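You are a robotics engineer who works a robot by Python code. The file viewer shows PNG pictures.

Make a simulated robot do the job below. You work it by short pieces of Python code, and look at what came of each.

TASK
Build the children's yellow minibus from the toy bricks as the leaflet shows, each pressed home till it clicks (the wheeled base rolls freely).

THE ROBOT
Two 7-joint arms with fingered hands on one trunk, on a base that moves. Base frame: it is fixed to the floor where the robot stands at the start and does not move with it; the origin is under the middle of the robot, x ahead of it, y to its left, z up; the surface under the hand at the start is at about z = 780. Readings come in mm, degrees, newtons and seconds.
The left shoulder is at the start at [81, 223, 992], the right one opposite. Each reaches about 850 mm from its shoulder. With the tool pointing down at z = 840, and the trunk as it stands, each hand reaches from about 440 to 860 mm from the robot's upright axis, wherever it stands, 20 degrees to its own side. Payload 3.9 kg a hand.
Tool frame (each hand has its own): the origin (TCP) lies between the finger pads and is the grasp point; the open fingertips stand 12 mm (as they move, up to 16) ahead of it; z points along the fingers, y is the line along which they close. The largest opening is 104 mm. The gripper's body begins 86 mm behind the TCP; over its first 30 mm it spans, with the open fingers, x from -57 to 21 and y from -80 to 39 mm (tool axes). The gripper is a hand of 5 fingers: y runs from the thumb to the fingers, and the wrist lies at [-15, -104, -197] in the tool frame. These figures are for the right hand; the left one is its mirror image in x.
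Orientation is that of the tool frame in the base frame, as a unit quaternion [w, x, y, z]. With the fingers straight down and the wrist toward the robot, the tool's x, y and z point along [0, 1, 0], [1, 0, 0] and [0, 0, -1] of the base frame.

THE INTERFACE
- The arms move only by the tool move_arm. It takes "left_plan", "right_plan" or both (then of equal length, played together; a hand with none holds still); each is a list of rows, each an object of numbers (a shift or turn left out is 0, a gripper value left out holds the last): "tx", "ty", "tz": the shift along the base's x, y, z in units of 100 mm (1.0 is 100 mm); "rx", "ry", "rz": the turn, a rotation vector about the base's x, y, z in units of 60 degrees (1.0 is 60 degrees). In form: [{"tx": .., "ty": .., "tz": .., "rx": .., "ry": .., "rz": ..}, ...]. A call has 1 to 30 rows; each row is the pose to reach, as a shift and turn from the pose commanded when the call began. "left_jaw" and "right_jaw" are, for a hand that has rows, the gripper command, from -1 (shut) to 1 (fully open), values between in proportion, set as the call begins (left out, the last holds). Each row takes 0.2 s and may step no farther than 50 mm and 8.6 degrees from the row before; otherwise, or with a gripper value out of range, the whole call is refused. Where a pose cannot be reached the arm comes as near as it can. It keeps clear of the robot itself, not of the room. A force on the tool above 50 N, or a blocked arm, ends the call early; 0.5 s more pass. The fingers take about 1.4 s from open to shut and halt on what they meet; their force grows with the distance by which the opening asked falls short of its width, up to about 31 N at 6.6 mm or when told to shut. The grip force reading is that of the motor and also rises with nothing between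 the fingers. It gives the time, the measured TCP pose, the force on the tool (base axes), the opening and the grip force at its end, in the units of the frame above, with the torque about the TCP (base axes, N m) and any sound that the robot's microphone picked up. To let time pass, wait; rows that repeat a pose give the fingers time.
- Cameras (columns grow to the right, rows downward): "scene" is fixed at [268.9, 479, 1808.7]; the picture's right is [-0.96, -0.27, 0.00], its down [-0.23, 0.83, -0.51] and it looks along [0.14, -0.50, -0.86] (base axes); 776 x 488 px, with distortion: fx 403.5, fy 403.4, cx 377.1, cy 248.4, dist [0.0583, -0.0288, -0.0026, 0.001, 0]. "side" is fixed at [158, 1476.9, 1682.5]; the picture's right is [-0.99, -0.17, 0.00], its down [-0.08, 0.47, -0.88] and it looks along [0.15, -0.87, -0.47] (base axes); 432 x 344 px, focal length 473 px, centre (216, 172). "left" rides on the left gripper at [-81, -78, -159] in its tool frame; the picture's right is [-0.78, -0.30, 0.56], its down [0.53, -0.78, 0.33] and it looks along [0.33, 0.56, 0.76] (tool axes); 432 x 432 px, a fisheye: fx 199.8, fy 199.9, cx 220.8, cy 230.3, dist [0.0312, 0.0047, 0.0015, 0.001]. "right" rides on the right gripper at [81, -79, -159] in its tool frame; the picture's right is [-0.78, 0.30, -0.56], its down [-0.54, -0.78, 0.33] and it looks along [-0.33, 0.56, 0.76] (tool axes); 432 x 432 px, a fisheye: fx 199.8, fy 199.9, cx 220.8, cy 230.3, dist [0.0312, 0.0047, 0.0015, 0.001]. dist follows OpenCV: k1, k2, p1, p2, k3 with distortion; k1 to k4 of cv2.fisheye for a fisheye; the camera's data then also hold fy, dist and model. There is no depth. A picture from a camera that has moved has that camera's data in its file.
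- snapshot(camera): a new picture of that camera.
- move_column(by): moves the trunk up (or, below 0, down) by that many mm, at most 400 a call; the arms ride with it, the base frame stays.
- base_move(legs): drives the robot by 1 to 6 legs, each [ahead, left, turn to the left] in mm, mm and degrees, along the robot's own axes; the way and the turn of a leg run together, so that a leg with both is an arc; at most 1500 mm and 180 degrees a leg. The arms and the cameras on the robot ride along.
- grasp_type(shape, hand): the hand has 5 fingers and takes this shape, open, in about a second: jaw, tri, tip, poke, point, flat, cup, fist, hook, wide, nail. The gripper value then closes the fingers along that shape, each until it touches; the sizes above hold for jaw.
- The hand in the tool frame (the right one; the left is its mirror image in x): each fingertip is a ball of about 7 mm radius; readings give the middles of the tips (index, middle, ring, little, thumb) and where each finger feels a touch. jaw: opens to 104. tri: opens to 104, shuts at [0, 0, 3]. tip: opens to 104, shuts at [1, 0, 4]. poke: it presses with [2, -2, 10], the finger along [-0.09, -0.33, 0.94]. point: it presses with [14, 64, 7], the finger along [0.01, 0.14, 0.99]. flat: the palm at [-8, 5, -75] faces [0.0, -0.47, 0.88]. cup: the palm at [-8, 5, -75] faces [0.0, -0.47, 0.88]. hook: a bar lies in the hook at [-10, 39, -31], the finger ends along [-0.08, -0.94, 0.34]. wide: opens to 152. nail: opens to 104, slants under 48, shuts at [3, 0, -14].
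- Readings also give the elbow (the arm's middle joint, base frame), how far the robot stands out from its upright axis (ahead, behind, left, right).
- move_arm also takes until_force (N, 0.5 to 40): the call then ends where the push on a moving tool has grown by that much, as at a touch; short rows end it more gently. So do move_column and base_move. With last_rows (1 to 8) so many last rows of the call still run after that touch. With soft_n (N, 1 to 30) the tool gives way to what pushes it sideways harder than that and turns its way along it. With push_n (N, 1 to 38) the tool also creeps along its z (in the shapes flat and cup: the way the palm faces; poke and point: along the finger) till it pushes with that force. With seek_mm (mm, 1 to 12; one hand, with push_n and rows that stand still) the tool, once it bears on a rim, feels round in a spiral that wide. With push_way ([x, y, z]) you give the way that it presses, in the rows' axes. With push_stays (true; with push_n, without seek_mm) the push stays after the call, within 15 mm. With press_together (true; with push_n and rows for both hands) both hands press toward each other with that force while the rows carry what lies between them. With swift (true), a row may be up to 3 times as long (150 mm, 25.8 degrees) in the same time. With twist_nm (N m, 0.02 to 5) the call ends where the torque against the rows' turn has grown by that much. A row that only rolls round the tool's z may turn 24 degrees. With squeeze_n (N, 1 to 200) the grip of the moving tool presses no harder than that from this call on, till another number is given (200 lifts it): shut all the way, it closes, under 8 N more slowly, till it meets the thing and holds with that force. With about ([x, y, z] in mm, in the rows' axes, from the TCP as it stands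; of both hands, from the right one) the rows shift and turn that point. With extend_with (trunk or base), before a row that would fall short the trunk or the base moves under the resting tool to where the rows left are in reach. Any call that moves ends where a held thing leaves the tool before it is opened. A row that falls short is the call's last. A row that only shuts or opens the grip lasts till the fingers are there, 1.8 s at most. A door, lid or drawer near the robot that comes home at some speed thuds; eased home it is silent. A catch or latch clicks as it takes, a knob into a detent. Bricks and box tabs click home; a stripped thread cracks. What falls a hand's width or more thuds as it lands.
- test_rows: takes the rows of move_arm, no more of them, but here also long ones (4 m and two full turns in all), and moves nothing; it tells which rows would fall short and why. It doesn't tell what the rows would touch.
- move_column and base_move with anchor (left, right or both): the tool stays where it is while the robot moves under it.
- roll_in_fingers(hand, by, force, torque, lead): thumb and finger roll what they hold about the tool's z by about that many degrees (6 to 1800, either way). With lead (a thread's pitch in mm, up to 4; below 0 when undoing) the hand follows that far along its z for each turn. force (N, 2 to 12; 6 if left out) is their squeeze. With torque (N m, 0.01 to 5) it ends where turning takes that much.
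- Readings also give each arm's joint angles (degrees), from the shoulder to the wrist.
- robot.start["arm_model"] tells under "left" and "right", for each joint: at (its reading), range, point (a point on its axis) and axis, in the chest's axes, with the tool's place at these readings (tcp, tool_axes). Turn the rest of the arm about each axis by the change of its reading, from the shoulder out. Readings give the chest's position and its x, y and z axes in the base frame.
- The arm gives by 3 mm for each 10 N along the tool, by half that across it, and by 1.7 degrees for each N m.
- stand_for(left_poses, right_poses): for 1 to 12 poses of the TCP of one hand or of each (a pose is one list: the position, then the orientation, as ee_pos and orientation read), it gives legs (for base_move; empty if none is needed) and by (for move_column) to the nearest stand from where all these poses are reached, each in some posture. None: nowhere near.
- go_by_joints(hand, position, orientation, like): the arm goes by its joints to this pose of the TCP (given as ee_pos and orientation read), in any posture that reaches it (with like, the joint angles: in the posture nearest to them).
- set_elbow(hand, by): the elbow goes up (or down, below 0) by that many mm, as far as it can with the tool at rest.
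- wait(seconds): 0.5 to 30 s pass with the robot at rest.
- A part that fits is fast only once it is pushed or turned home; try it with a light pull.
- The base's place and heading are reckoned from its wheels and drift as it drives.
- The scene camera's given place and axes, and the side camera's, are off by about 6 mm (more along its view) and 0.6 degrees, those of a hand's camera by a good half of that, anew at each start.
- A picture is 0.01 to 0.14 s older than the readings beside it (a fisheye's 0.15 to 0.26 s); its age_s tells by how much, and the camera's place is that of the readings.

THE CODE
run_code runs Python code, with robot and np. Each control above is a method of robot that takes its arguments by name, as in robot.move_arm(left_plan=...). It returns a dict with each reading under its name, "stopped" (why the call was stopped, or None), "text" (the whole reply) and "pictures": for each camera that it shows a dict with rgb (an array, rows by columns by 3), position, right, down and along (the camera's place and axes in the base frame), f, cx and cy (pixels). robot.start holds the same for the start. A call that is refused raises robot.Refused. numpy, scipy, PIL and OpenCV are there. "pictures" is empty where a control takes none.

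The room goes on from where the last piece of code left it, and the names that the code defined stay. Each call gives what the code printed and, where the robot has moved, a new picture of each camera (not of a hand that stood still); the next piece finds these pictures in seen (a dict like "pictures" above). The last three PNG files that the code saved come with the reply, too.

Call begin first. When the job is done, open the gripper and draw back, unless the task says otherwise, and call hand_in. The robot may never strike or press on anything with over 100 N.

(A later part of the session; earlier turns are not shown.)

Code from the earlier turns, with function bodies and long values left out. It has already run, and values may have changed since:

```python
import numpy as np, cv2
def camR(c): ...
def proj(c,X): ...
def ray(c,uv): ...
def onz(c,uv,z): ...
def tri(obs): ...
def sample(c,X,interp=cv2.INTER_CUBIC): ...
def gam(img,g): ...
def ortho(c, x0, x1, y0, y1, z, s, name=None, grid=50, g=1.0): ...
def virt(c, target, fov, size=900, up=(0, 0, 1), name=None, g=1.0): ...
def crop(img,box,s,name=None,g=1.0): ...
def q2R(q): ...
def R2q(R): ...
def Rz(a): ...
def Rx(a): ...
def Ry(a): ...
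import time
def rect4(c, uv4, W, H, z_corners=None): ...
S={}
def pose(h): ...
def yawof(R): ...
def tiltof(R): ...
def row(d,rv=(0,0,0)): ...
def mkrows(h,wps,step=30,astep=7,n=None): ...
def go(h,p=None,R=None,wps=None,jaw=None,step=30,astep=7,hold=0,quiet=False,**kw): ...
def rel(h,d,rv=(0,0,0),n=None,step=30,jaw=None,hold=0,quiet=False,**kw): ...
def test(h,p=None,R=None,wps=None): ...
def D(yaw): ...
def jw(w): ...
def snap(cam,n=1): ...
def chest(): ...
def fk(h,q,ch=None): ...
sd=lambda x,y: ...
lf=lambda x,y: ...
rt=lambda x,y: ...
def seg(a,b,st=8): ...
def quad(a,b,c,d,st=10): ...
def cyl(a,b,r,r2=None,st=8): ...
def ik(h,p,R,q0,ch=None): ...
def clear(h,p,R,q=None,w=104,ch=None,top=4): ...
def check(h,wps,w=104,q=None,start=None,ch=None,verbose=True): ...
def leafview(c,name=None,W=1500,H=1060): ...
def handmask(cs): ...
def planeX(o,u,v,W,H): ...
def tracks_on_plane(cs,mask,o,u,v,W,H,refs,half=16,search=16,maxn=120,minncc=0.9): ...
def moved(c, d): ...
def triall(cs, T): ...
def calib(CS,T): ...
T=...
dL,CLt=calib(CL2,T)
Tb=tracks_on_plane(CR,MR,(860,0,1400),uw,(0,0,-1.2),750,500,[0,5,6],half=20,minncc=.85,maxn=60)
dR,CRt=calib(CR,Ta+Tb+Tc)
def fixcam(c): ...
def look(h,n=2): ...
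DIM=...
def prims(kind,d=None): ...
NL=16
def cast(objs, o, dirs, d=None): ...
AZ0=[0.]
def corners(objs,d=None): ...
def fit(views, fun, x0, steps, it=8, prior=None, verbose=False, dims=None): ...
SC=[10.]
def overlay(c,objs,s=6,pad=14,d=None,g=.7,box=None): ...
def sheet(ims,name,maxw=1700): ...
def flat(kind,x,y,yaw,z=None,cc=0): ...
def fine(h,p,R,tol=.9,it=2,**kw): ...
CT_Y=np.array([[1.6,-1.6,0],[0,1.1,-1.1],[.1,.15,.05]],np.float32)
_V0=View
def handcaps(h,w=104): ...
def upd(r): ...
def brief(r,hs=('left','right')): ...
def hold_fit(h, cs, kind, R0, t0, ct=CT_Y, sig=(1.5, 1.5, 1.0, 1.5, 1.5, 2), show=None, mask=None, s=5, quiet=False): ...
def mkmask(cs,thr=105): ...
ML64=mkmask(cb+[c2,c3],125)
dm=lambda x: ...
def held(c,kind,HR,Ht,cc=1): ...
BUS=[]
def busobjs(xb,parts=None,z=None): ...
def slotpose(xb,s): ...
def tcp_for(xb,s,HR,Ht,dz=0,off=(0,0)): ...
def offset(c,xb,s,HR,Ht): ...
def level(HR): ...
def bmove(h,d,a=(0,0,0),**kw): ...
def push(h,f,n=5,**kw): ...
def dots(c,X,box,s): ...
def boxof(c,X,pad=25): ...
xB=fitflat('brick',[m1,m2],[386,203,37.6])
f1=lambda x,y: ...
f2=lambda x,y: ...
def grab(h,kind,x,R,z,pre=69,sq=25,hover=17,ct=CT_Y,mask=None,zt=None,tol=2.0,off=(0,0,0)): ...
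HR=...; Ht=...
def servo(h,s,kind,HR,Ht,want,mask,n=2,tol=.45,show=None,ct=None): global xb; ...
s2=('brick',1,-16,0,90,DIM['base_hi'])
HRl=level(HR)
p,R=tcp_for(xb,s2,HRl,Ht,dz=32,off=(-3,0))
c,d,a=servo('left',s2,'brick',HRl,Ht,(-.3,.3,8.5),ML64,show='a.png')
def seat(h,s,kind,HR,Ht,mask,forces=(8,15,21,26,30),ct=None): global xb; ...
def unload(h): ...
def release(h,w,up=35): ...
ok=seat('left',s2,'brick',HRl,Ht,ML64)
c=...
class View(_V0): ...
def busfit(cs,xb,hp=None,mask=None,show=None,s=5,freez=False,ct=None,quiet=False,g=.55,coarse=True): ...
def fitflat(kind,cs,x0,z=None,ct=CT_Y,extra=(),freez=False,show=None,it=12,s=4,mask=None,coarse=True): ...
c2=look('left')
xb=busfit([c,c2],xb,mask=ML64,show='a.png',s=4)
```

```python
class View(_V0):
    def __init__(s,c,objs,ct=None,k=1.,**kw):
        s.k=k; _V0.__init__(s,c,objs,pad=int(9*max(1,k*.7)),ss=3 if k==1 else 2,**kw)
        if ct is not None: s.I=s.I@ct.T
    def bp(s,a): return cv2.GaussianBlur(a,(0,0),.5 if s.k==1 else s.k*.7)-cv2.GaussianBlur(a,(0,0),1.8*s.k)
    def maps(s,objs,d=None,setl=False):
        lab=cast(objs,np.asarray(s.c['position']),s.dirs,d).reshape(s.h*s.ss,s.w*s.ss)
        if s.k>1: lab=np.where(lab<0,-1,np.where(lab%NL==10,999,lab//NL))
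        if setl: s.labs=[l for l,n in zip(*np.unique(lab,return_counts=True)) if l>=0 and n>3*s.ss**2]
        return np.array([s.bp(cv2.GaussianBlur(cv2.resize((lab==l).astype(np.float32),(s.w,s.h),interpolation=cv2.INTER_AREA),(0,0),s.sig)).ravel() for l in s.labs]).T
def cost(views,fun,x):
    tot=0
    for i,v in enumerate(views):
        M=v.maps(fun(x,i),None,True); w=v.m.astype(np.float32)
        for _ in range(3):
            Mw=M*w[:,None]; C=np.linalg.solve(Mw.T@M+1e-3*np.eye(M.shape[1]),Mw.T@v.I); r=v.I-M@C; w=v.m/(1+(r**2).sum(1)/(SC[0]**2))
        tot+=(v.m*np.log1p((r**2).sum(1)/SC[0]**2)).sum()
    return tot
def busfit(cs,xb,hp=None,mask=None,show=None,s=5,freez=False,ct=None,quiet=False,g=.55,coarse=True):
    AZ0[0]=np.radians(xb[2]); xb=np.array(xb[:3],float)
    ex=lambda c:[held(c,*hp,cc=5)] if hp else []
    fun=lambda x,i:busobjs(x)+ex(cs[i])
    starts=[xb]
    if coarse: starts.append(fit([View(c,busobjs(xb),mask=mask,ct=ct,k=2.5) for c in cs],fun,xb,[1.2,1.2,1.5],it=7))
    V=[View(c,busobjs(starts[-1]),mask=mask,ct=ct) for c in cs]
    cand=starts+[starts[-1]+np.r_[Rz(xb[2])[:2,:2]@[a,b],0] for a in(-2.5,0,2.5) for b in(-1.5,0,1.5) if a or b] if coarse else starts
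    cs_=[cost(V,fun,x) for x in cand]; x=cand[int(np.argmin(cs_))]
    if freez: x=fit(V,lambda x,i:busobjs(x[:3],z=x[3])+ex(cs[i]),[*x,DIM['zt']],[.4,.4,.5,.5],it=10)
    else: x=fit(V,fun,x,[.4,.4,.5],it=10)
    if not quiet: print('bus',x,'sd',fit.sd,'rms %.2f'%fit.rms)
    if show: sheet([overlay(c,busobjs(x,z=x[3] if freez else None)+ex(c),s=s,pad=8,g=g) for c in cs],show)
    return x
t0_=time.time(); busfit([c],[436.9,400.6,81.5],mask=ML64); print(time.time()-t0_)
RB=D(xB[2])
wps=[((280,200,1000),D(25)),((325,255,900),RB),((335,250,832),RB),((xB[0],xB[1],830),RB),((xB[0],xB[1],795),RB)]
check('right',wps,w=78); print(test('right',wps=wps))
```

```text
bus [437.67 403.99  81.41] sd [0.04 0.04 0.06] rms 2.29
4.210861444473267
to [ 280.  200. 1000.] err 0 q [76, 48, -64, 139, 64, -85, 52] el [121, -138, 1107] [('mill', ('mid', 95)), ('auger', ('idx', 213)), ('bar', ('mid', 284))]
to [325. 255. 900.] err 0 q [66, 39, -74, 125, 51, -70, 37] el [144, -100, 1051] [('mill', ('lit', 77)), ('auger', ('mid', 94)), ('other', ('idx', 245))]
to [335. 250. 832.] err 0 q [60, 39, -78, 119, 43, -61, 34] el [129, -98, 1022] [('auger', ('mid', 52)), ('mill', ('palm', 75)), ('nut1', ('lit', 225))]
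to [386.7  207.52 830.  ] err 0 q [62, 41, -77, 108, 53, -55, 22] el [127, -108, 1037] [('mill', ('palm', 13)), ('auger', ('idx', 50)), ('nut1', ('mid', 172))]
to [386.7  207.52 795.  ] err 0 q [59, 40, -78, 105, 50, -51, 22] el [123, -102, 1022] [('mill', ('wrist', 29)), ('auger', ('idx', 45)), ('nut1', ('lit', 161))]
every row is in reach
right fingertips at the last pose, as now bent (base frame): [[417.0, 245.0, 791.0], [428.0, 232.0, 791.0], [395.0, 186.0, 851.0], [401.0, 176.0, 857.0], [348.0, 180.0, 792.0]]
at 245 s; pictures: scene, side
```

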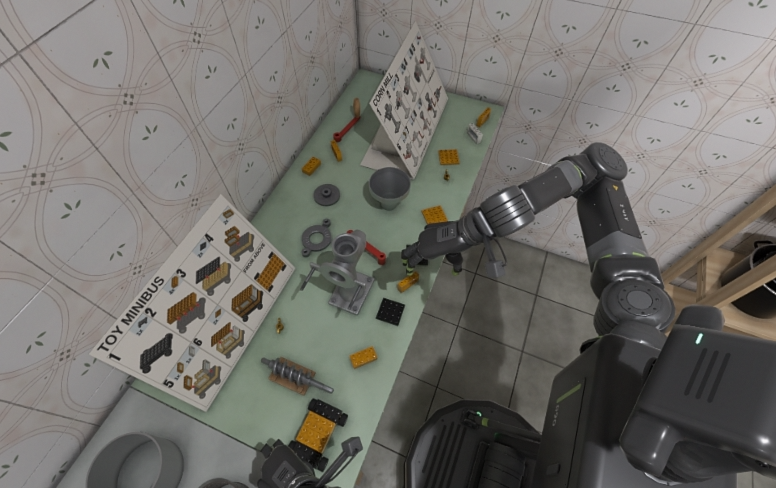

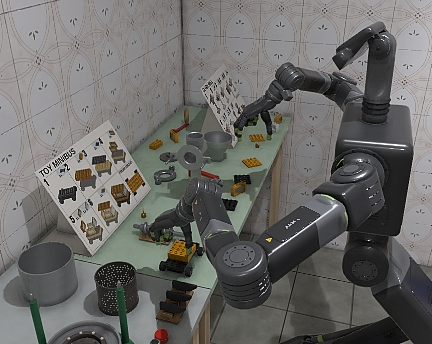

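```python
go('left',wps=[((410,520,980),D(-25)),((370,650,1010),D(-30))],step=30,quiet=True)
go('right',wps=wps[:2],step=25,jaw=jw(78),quiet=True); r1=look('right')
go('right',(340,245,826),RB,step=15); r2=look('right')
xBr=fitflat('brick',[r1,r2],xB,freez=True,show='a.png')
```

```text
R [338.1 242.4 828.1] yaw 38.0 tilt 0.3 F [-0.5, 0.5, 0.6] T [0.0, -0.01, 0.01] w 80.4 gf 0.0 q [59, 40, -78, 118, 44, -60, 32] el [125, -104, 1021] 
brick [390.48 206.45  37.67 776.48] sd [0.98 0.42 0.68 1.32] rms 1.17
at 253 s; pictures: scene, right, left, side, a.png
```

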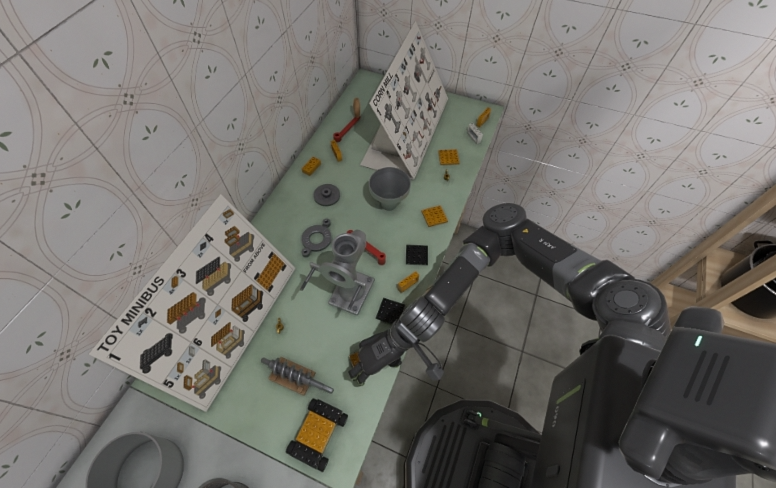

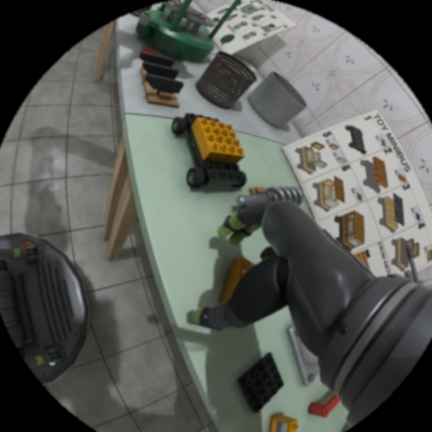

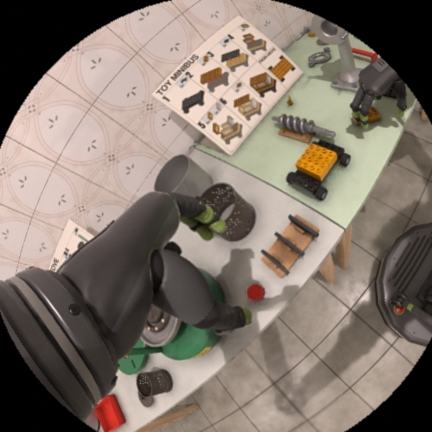

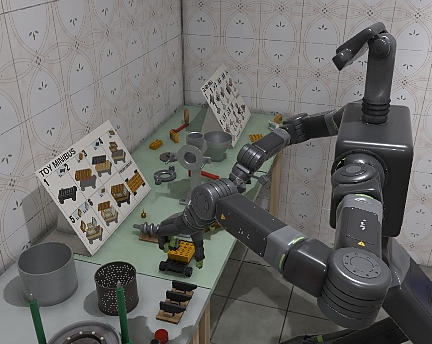

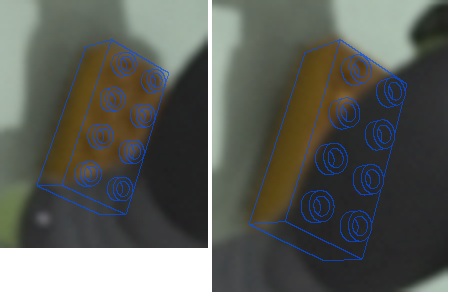

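```python
go('right',(383,214,822),RB,step=8,until_force=4); r3=look('right')
MR64=mkmask([r1,r2,r3],75)
print(xb); xr=busfit([r1,r2,r3],xb,freez=True,show='b.png',s=4)
xBr=fitflat('brick',[r3],xB,mask=MR64,z=xr[3])
im=r3['rgb'].copy(); im[MR64>0,2]=255
sheet([crop(im,(150,180,300,340),3),overlay(r3,[flat('brick',*xBr,xr[3])],s=6)],'a.png')
```

```text
R [383.4 216.4 819.6] yaw 37.4 tilt 0.3 F [0.2, 0.9, -0.9] T [0.0, 0.02, 0.05] w 80.4 gf 0.0 q [61, 40, -77, 108, 51, -55, 24] el [129, -102, 1027] 
[437.92 403.8   81.19]
bus [438.95 402.31  81.28 779.29] sd [0.05 0.05 0.04 0.06] rms 2.58
brick [386.71 207.19  37.77] sd [0.13 0.11 0.3 ] rms 1.25
at 256 s; pictures: scene, right, side, b.png, a.png
```

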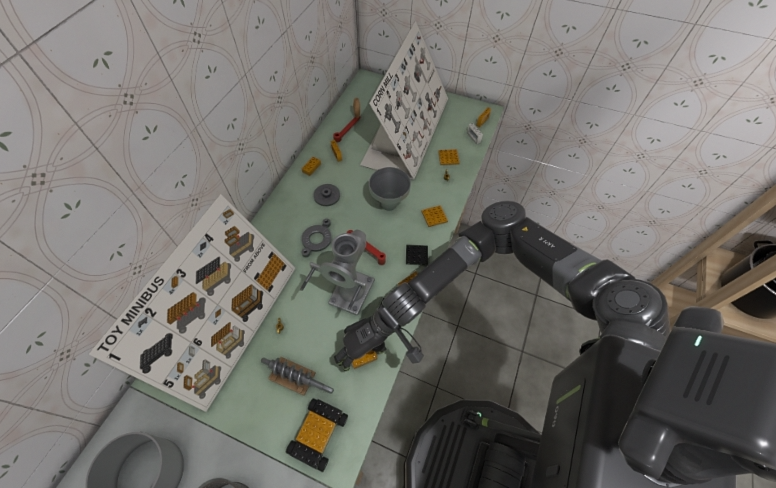

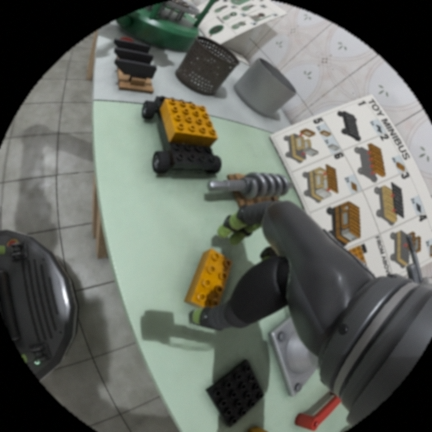

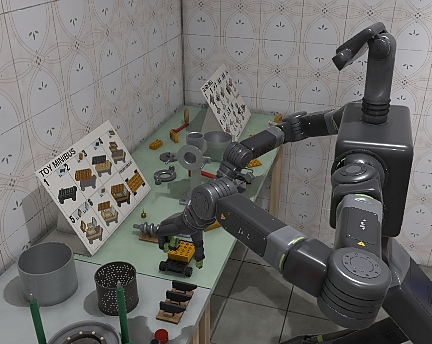

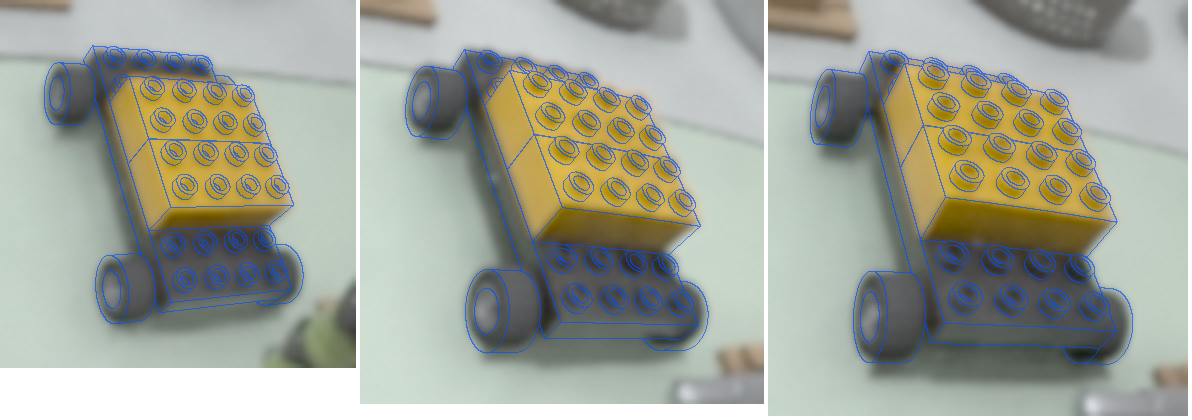

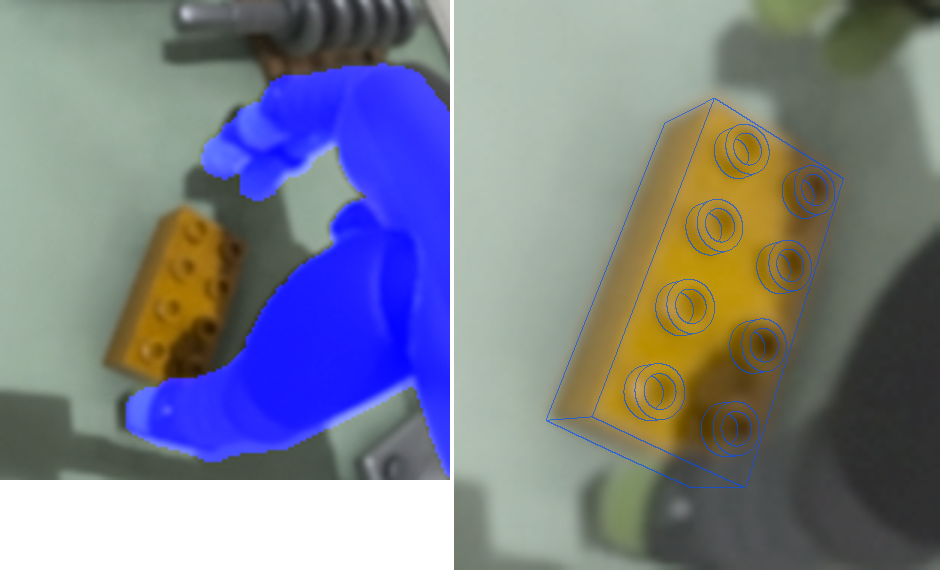

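```python
ZT={'left':778.7,'right':779.2}
def look(h,n=2):
    upd(robot.wait(seconds=0.5)); DIM['zt']=ZT[h]; return fixcam(snap(h,n))
DIM['zt']=ZT['right']
g=grab('right','brick',xBr,D(xBr[2]),796,mask=MR64,hover=21)
if g:
    R0,t0=g
    r=go('right',wps=[((xBr[0]-2,xBr[1]+2,815),None),((345,250,840),None),((345,290,900),D(20))],step=12,quiet=True)
    hs=[look('right')]
    go('right',(420,370,900),D(-8),step=20,astep=5,quiet=True); hs.append(look('right'))
    go('right',(440,400,880),D(-8),step=20,astep=5,quiet=True); hs.append(look('right'))
    go('right',(455,470,870),D(-8),step=20,astep=5); hs.append(look('right'))
    MR64=mkmask(hs,75)
    HR,Ht=hold_fit('right',hs,'brick',level(R0),t0*[1,0,1],mask=MR64,sig=(1.5,1,.3,1,1.5,.6),show='a.png')
    for c in hs: hold_fit('right',[c],'brick',level(R0),t0*[1,0,1],mask=MR64,sig=(1.5,1,.3,1,1.5,.6))
    xb=busfit(hs[1:],xb,hp=('brick',HR,Ht),mask=MR64,show='b.png',s=4)
```

```text
before closing [387.85 207.46  38.13] in tool [ 0.54  2.64 17.22] rms 1.24
R [386.3 205.3 795.8] yaw 37.5 tilt 0.5 F [0.07, 0.1, 0.18] T [-0.04, 0.02, 0.03] w 52.3 gf 24.8 q [59, 41, -78, 106, 50, -52, 21] el [122, -106, 1019] touch [[8.1, 31.0, 3.6], [-9.1, 31.1, 3.9], None, None, [-0.5, -32.5, 3.7]]
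R [457.7 471.9 866.4] yaw -7.9 tilt 0.3 F [0.2, -0.5, 0.3] T [-0.02, 0.03, -0.02] w 52.3 gf 25.0 q [74, -15, -86, 67, 33, -86, 82] el [242, 182, 1068] touch [[8.0, 30.9, 3.4], [-8.5, 31.0, 4.1], None, None, [0.3, -33.0, 2.8]]
in hand t [ 0.17 -1.92 17.74] up [  0.02   0.47 -57.3 ] x axis angle 89.65 sd [0.12 0.16 0.2  0.31 0.28 0.17] rms 1.35
in hand t [ 0.38 -1.93 17.54] up [ -0.49   0.24 -57.3 ] x axis angle 89.47 sd [0.18 0.23 0.24 0.46 0.52 0.28] rms 1.46
in hand t [ 0.27 -1.95 17.55] up [  0.22  -0.1  -57.3 ] x axis angle 89.47 sd [0.15 0.25 0.26 0.52 0.41 0.25] rms 1.48
in hand t [ 0.18 -1.58 17.26] up [  0.22  -0.26 -57.3 ] x axis angle 89.68 sd [0.2  0.31 0.28 0.59 0.55 0.3 ] rms 1.32
in hand t [ 0.22 -1.87 17.38] up [  0.4    0.35 -57.3 ] x axis angle 89.43 sd [0.19 0.27 0.27 0.57 0.62 0.31] rms 1.07
bus [437.78 402.05  80.98] sd [0.03 0.03 0.04] rms 2.07
at 273 s; pictures: scene, right, side, a.png, b.png
```

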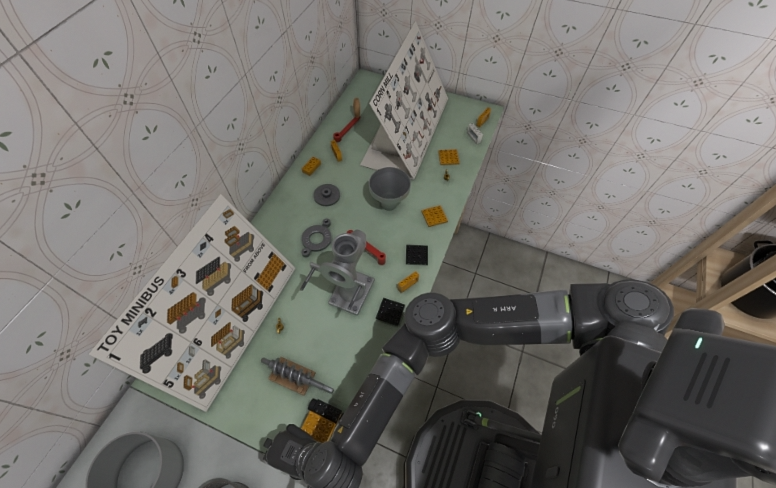

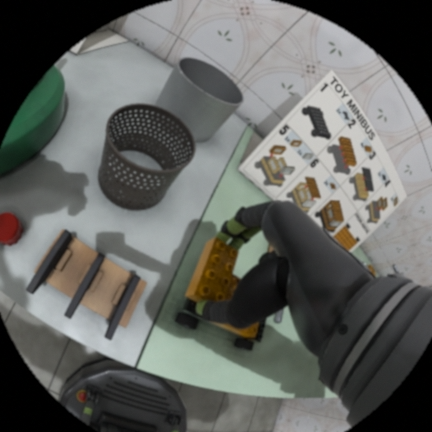

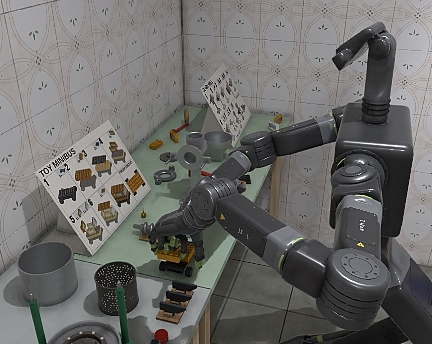

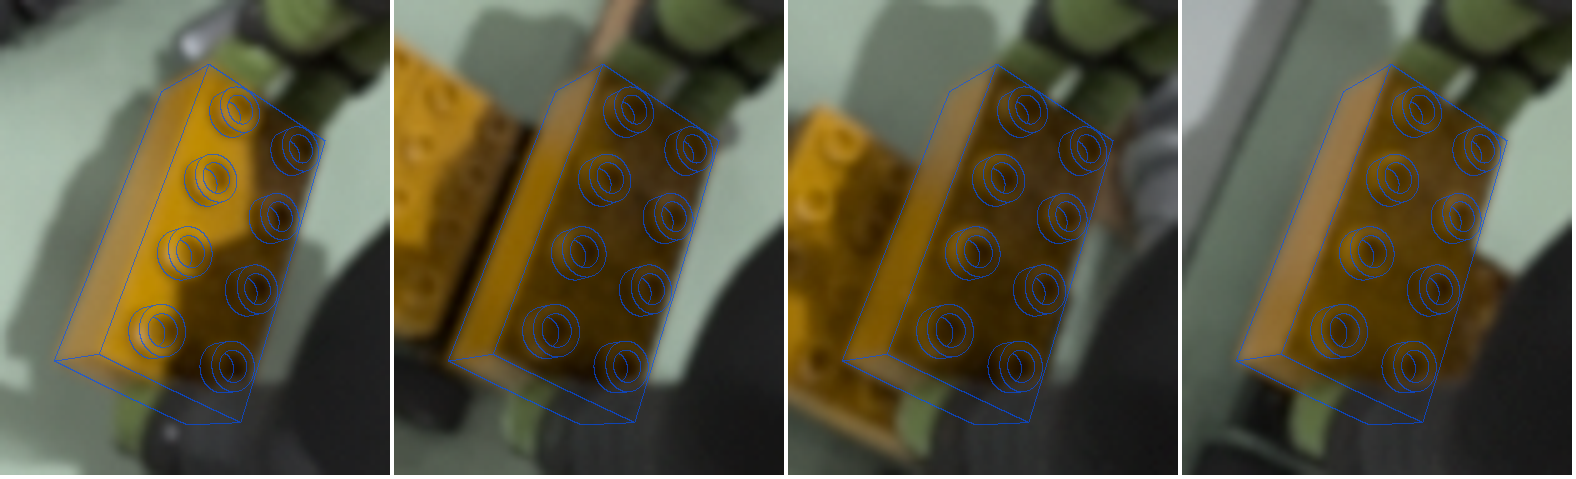

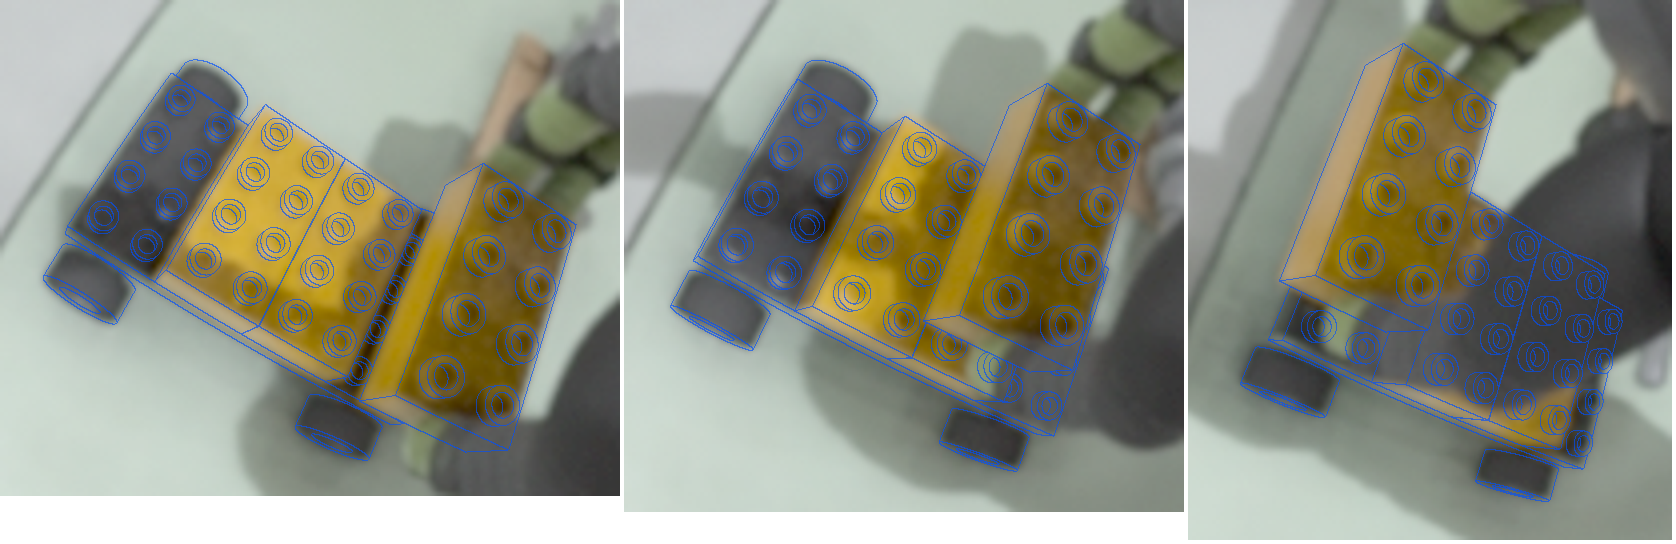

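```python
s3=('brick',1,-48,0,-90,DIM['base_hi']); HRl=level(HR); Ht=np.array([.2,-1.8,17.4])
p,R=tcp_for(xb,s3,HRl,Ht,dz=38,off=(-3,0)); print(p,yawof(R))
print(clear('right',p-[0,0,38],R,w=78))
go('right',p+[0,0,3],R,step=15,quiet=True)
c,d,a=servo('right',s3,'brick',HRl,Ht,(-2.5,0,33),MR64,n=1)
r=rel('right',(0,0,-(d[2]-10)),step=3,until_force=3,quiet=True)
c,d,a=servo('right',s3,'brick',HRl,Ht,(-.2,.3,8.5),MR64,show='a.png')
```

```text
[431.52 351.19 866.  ] -9.373859789962882
[('auger', 'mid', 17), ('mill', 'palm', 138), ('other', 'cam', 148), ('nut1', 'mid', 180)]
bus [438.19 402.11  81.08] rms 2.07 offset along,across,up [-4.76  1.58 43.85] turn [ 0.07  0.3  -0.17]
too far off
bus [438.77 402.8   81.11] rms 2.04 offset along,across,up [-4.19  1.14  9.9 ] turn [ 0.14  0.31 -0.23]
bus [439.23 401.97  81.02] rms 2.01 offset along,across,up [-0.8  -0.28  8.41] turn [-0.04 -0.16  0.29]
bus [438.01 401.94  81.21] rms 1.97 offset along,across,up [0.1  1.71 7.69] turn [-0.06 -0.04 -0.36]
at 282 s; pictures: scene, right, side, a.png
```

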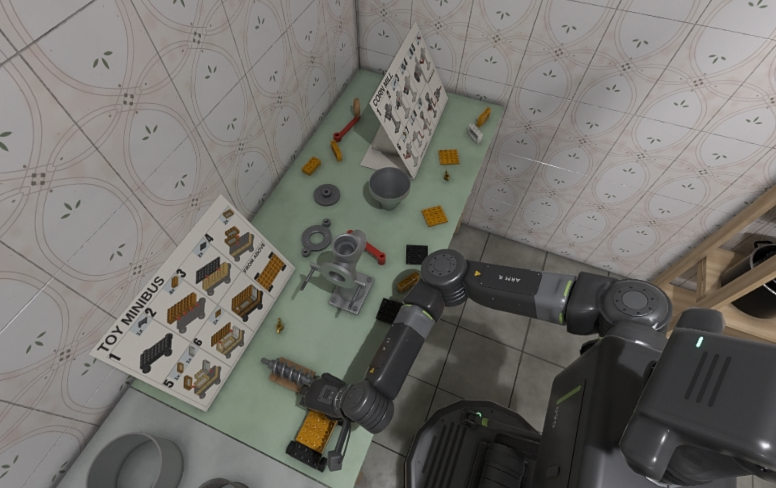

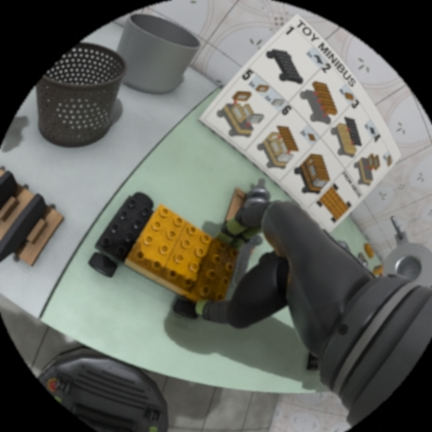

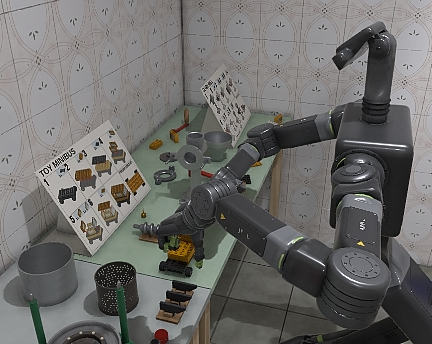

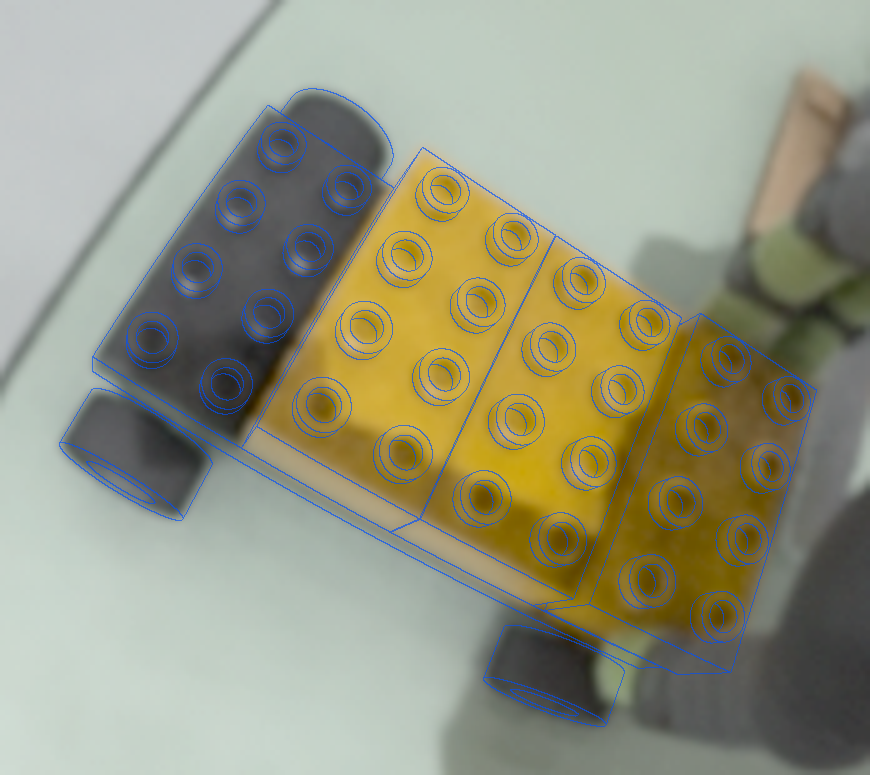

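```python
def servo(h,s,kind,HR,Ht,want,mask,n=3,tol=.6,show=None,ct=None,gain=.75,atol=.5):
    global xb
    for i in range(n+1):
        c=look(h); xb=busfit([c],xb,hp=(kind,HR,Ht),mask=mask,quiet=True,ct=ct,show=show,coarse=(i==0)); print('bus',xb,'rms %.2f'%fit.rms,end=' ')
        d,a=offset(c,xb,s,HR,Ht); e=np.array(want,float)-d
        if i==n or (np.abs(e[:2]).max()<tol and abs(e[2])<1.5 and abs(a[2])<atol and np.abs(a[:2]).max()<.8): break
        if np.abs(e[:2]).max()>8 or abs(e[2])>15: print('too far off'); break
        bmove(h,np.where(np.abs(e)>2.5,e,e*gain),-a*[.6,.6,gain],n=3+int(abs(e[2])/3),quiet=True)
    return c,d,a
c,d,a=servo('right',s3,'brick',HRl,Ht,(-.1,.3,7.5),MR64)
ok=abs(d[1])<1.1 and seat('right',s3,'brick',HRl,Ht,MR64)
```

```text
bus [438.  401.9  81.2] rms 2.03 offset along,across,up [0.15 1.68 7.74] turn [-0.07 -0.04 -0.34]
bus [438.58 402.85  81.17] rms 2.01 offset along,across,up [-0.3   0.37  7.32] turn [-0.04 -0.04  0.2 ]
R [433.2 354.4 832.8] yaw -8.9 tilt 0.1 F [0.2, 0.0, 1.0] T [-0.02, 0.04, 0.02] w 52.0 gf 25.0 q [70, 6, -88, 90, 31, -86, 86] el [232, 66, 1039] touch [[8.2, 30.4, 4.1], [-9.4, 30.4, 3.8], None, None, [-0.3, -32.4, 2.9]]
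   stopped in row 7 (right hand): the force on the tool changed by as much as was asked; the commanded pose now lies on the row's line, as far along as the tool got
offset along,across,up [-0.74 -0.09  5.28] turn [0.01 0.01 0.1 ]
push 8 [432.6 356.5 831.3] F [-0.1, 0.03, 5.55] [0.0, -0.2, 9.1] T [0.01, 0.04, 0.0] w 52.2 [[7.6, 30.3, 4.4], [-8.6, 31.3, 3.9], None, None, [0.2, -33.0, 3.0]] []
push 15 [433.2 355.8 830.4] F [0.5, -0.23, 11.97] [0.9, -0.6, 14.1] T [0.01, 0.07, 0.0] w 51.9 [[7.8, 29.4, 3.6], [-9.5, 31.0, 2.6], None, None, [0.7, -32.6, 3.8]] []
push 21 [433.9 356.8 828.7] F [-0.31, -0.12, 17.5] [-0.7, 0.7, 17.2] T [0.01, -0.01, -0.02] w 52.2 [[7.9, 31.0, 3.8], [-8.8, 30.9, 3.4], None, None, [-0.1, -33.3, 2.9]] []
push 26 [432.7 356.8 826.4] F [-0.16, -0.03, 23.15] [-0.6, 0.4, 25.9] T [0.01, 0.16, -0.02] w 52.7 [[8.0, 30.3, 4.2], [-9.6, 30.7, 2.7], None, None, [0.3, -32.7, 3.1]] ['heard: click']
offset along,across,up [-0.1  -0.2  -1.73] turn [-0.44 -0.6  -0.04]
at 292 s; pictures: scene, right, side, a.png
```

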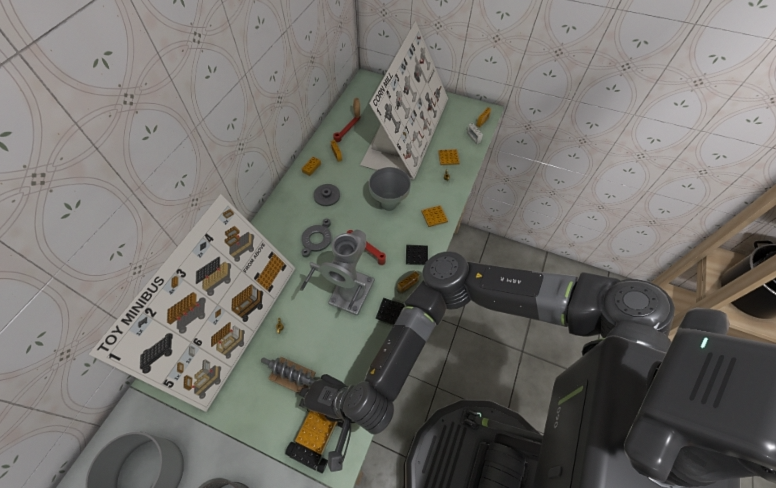

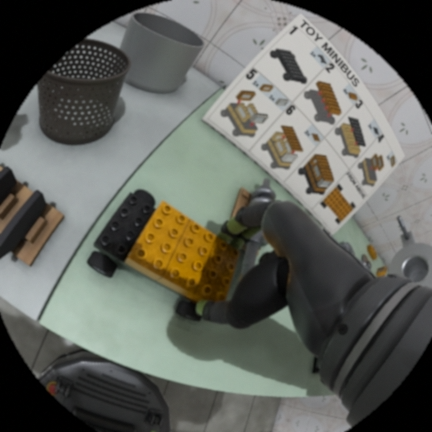

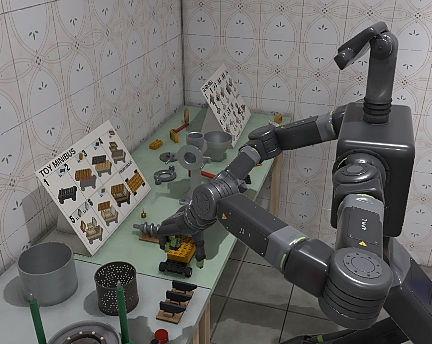

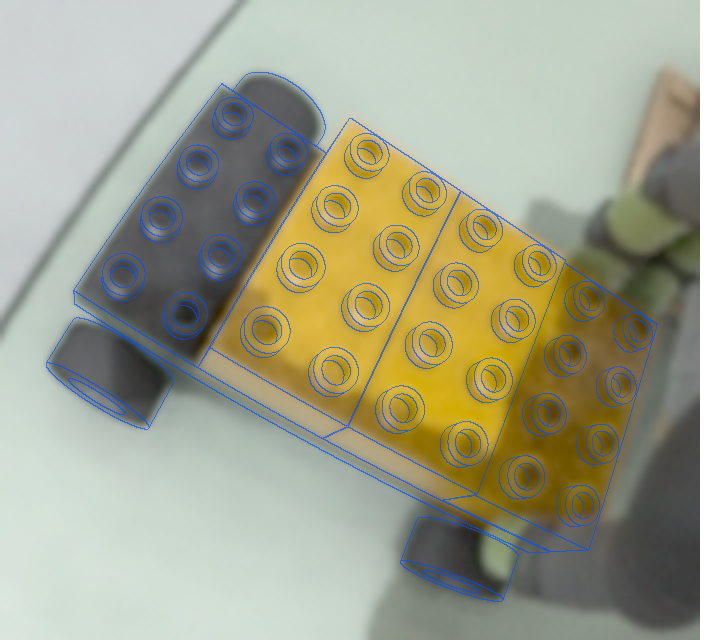

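```python
BUS.append(s3); release('right',78)
c=look('right'); xb=busfit([c],xb,mask=MR64,show='a.png',s=4)
go('right',wps=[((425,350,950),None),((340,270,1110),D(-8))],step=30,quiet=True)
go('left',(330,560,1110),D(-20),step=30,quiet=True)
print(S['robot x, y, heading'],S['chest position'])
def chest_at(x,y,hd,z=1160):
    return (np.array([x,y,0])+Rz(hd)@np.array([-14,0,z]),Rz(hd)@Ry(3))
for st in[(135,200,0),(135,150,0),(140,220,8)]:
    ch=chest_at(*st); print(st)
    q0=np.array([81,39,-70,97,50,-86,61.])
    for p,R in[((737,-367,796),D(-13)@Ry(0)),((737,-367,796),D(-13)@Ry(-15)),((672,-445,812),D(-45)@Ry(-20))]:
        q,e=ik('right',np.array(p,float),R,q0,ch); print('  err %.0f'%e,np.round(q),np.round(fk('right',q,ch)[2][[3,5]]).tolist(),clear('right',np.array(p,float),R,q,w=50 if p[0]>700 else 74,ch=ch,top=3))
```

```text
load 25.5 z 826.4; load 12.6 z 827.1; load 6.9 z 827.5; 
R [431.9 354.6 861.5] yaw -8.9 tilt 0.1 F [-0.1, -0.4, -0.6] T [0.03, -0.02, -0.02] w 78.7 gf 0.0 q [72, 6, -85, 92, 32, -90, 84] el [237, 65, 1048] 
bus [438.33 404.12  81.37] sd [0.03 0.03 0.04] rms 2.16
[-50.7, 347.8, -8.6] [-68.7, 350.5, 1165.7]
(135, 200, 0)
  err 0 [ 61.  51. -57.  41.  73. -43.  -2.] [[349.0, -267.0, 1052.0], [632.0, -358.0, 993.0]] [('wall', 'idx', 10), ('millleaf', 'fore', 37), ('disc', 'thumb2', 49)]
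  err 0 [ 66.  52. -74.  50.  55. -43.  19.] [[353.0, -270.0, 1068.0], [643.0, -308.0, 990.0]] [('wall', 'idx', 10), ('disc', 'thumb2', 43), ('millleaf', 'fore', 72)]
  err 0 [ 69.  55. -77.  48.  42. -61.  47.] [[348.0, -277.0, 1079.0], [636.0, -333.0, 1002.0]] [('crank', 'mid', 6), ('millleaf', 'fore', 51), ('wall', 'idx', 54)]
(135, 150, 0)
  err 0 [ 61.  54. -65.  55.  67. -42.  16.] [[337.0, -328.0, 1059.0], [632.0, -358.0, 993.0]] [('wall', 'idx', 10), ('millleaf', 'fore', 18), ('disc', 'thumb2', 49)]
  err 0 [ 67.  53. -77.  60.  48. -48.  31.] [[351.0, -322.0, 1069.0], [643.0, -308.0, 990.0]] [('wall', 'idx', 10), ('disc', 'thumb2', 43), ('millleaf', 'fore', 53)]
  err 0 [ 68.  56. -78.  60.  40. -68.  56.] [[343.0, -331.0, 1079.0], [636.0, -333.0, 1002.0]] [('crank', 'mid', 6), ('millleaf', 'fore', 34), ('wall', 'idx', 54)]
(140, 220, 8)
  err 0 [ 51.  66. -56.  48.  82. -39.  -1.] [[352.0, -269.0, 1069.0], [632.0, -358.0, 993.0]] [('wall', 'idx', 10), ('millleaf', 'fore', 35), ('disc', 'thumb2', 49)]
  err 0 [ 61.  67. -75.  57.  59. -39.  22.] [[359.0, -271.0, 1088.0], [643.0, -308.0, 990.0]] [('wall', 'idx', 10), ('disc', 'thumb2', 43), ('millleaf', 'fore', 72)]
  err 0 [ 63.  69. -77.  55.  47. -58.  50.] [[354.0, -276.0, 1097.0], [636.0, -333.0, 1002.0]] [('crank', 'mid', 6), ('millleaf', 'fore', 51), ('wall', 'idx', 54)]
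at 304 s; pictures: scene, right, left, side, a.png
```

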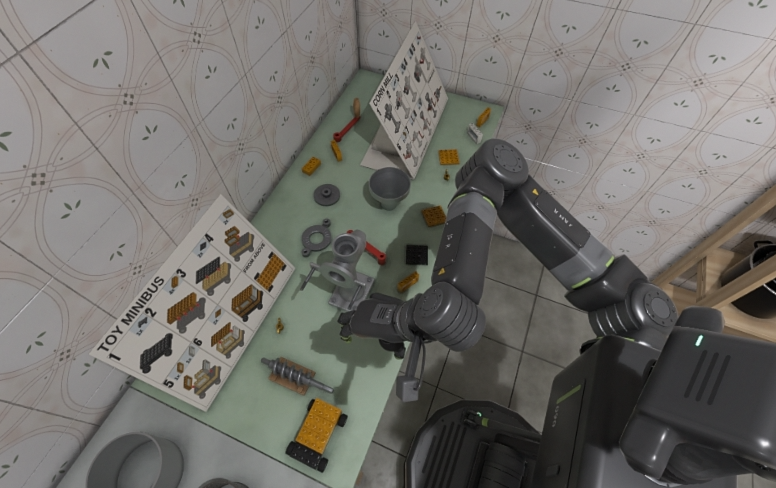

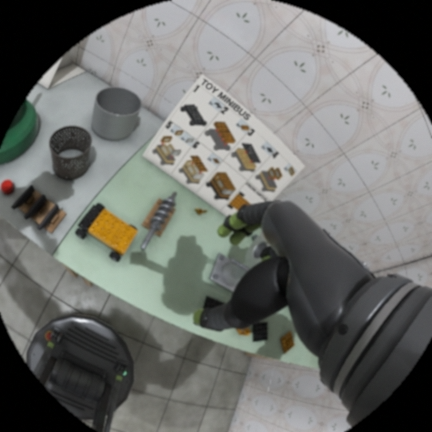

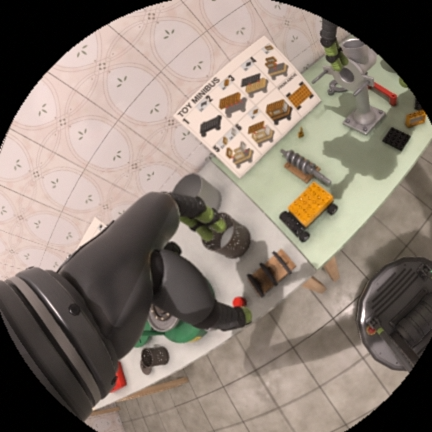

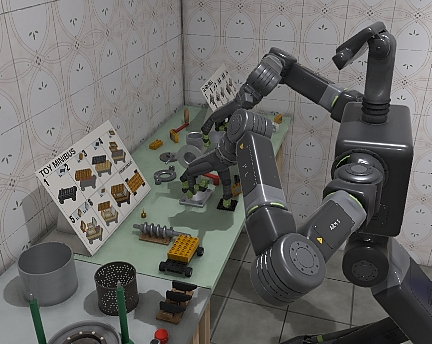

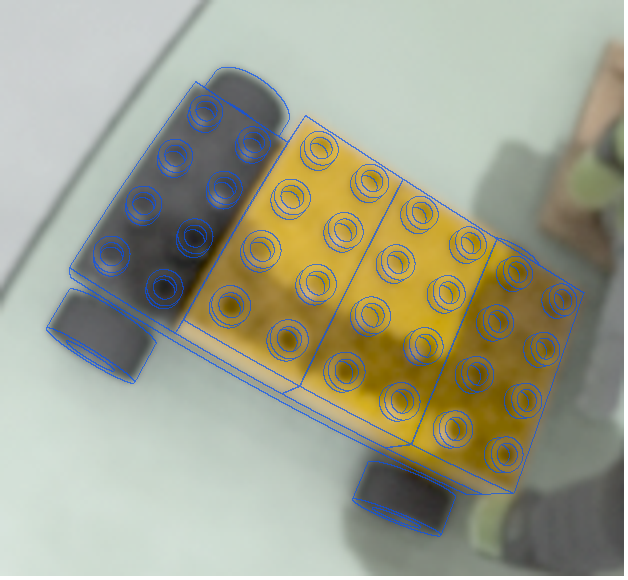

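```python
_,Xw,_,_=triall(CRt,Tb); uw_=Xw[:,0]*.9903-Xw[:,1]*.1387
print('wall u (right cam)',np.percentile(uw_,[25,50,75]))
_,Xw,_,_=triall(CLt,[t for t in T if t[0][2]>1050]); print('wall u (left cam)',np.percentile(Xw[:,0]*.9903-Xw[:,1]*.1387,[25,50,75]),'model',940*.9903-600*.1387,733*.9903+905*.1387)
def drive(*wps):
    x,y,hd=S['robot x, y, heading']; legs=[]
    for X,Y,H in wps:
        if abs(H-hd)>.8: legs.append([0,0,float(H-hd)]); hd=H
        d=Rz(-hd)[:2,:2]@[X-x,Y-y]
        if np.linalg.norm(d)>4: legs.append([float(d[0]),float(d[1]),0]); x,y=X,Y
    r=upd(robot.base_move(legs=legs)); brief(r); print(S['robot x, y, heading']); return r
drive((-40,190,0),(130,190,0))
wps=[((560,-100,1110),D(-13)),((660,-270,1050),D(-13)@Ry(-15)),((700,-340,900),D(-13)@Ry(-15))]
check('right',wps,w=50); print(test('right',wps=wps))
```

```text
wall u (right cam) [857.2  857.76 858.32]
wall u (left cam) [863.95 864.61 865.09] model 847.6619999999999 851.4134
L [ 481.3  460.3 1110.3] yaw -11.4 tilt 0.1 F [0.3, -0.2, -0.5] T [-0.01, 0.01, -0.02] w 76.8 gf 0.1 q [90, 76, -51, 136, 88, -91, 47] el [250, 730, 1173] 
R [ 535.3  173.  1110.1] yaw 0.3 tilt 0.3 F [1.2, -0.5, 0.3] T [-0.01, 0.02, 0.0] w 78.7 gf 0.0 q [111, 24, -80, 118, 76, -100, 91] el [450, -143, 1262] 
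[128.1, 195.8, -0.3]
to [ 560. -100. 1110.] err 0 q [108, 68, -78, 123, 75, -94, 64] el [288, -323, 1207] [('mill', ('thumb', 64)), ('busleaf', ('idx', 206)), ('wall', ('idx', 222))]
to [ 660. -270. 1050.] err 0 q [101, 69, -87, 94, 61, -79, 34] el [291, -324, 1187] [('wall', ('idx', 99)), ('mill', ('thumb', 146)), ('millleaf', ('thumb', 167))]
to [ 700. -340.  900.] err 0 q [85, 65, -92, 75, 57, -54, 32] el [310, -315, 1145] [('wall', ('idx', 50)), ('disc', ('thumb', 86)), ('millleaf', ('fore', 95))]
every row is in reach
right fingertips at the last pose, as now bent (base frame): [[745.0, -342.0, 894.0], [741.0, -358.0, 899.0], [689.0, -347.0, 960.0], [686.0, -356.0, 970.0], [652.0, -329.0, 898.0]]
at 307 s; pictures: scene, right, left, side
```

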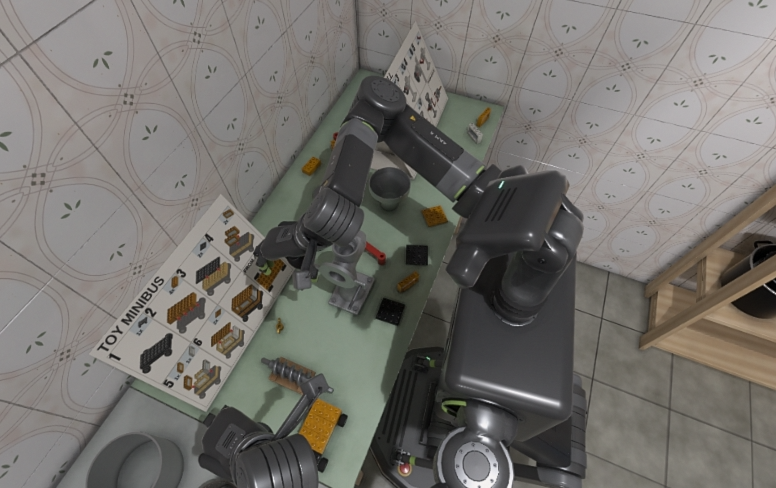

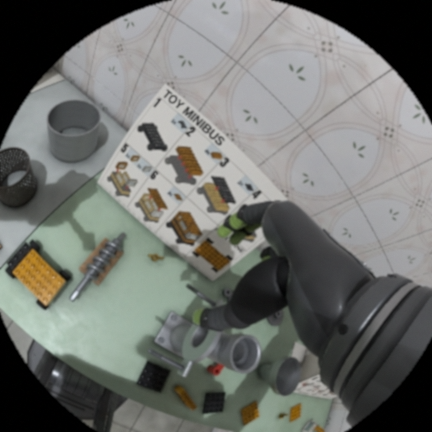

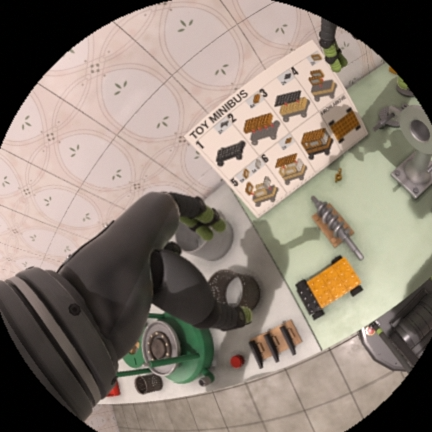

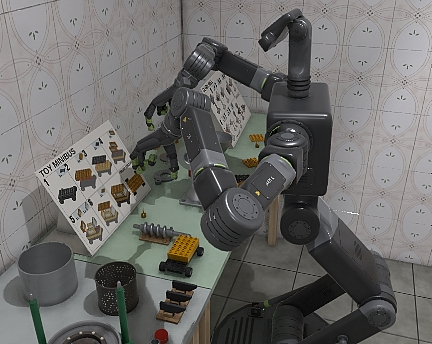

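```python
go('right',wps=wps[:2],step=30,jaw=jw(50),quiet=True); r1=look('right')
go('right',*wps[2],step=20); r2=look('right')
sheet([ortho(c,540,860,-600,-200,790,1.9) for c in (r1,r2)],'a.png')
xD=fitflat('brick',[r1,r2],[737,-362,77],show='b.png')
```

```text
R [ 700.9 -342.5  902. ] yaw -12.9 tilt 15.0 F [-0.4, 0.9, -0.8] T [-0.02, 0.03, 0.03] w 49.7 gf 0.1 q [84, 65, -90, 75, 57, -54, 31] el [308, -316, 1143] 
brick [ 739.61 -364.38   73.57] sd [0.15 0.2  0.4 ] rms 0.92
at 315 s; pictures: scene, right, side, a.png, b.png
```

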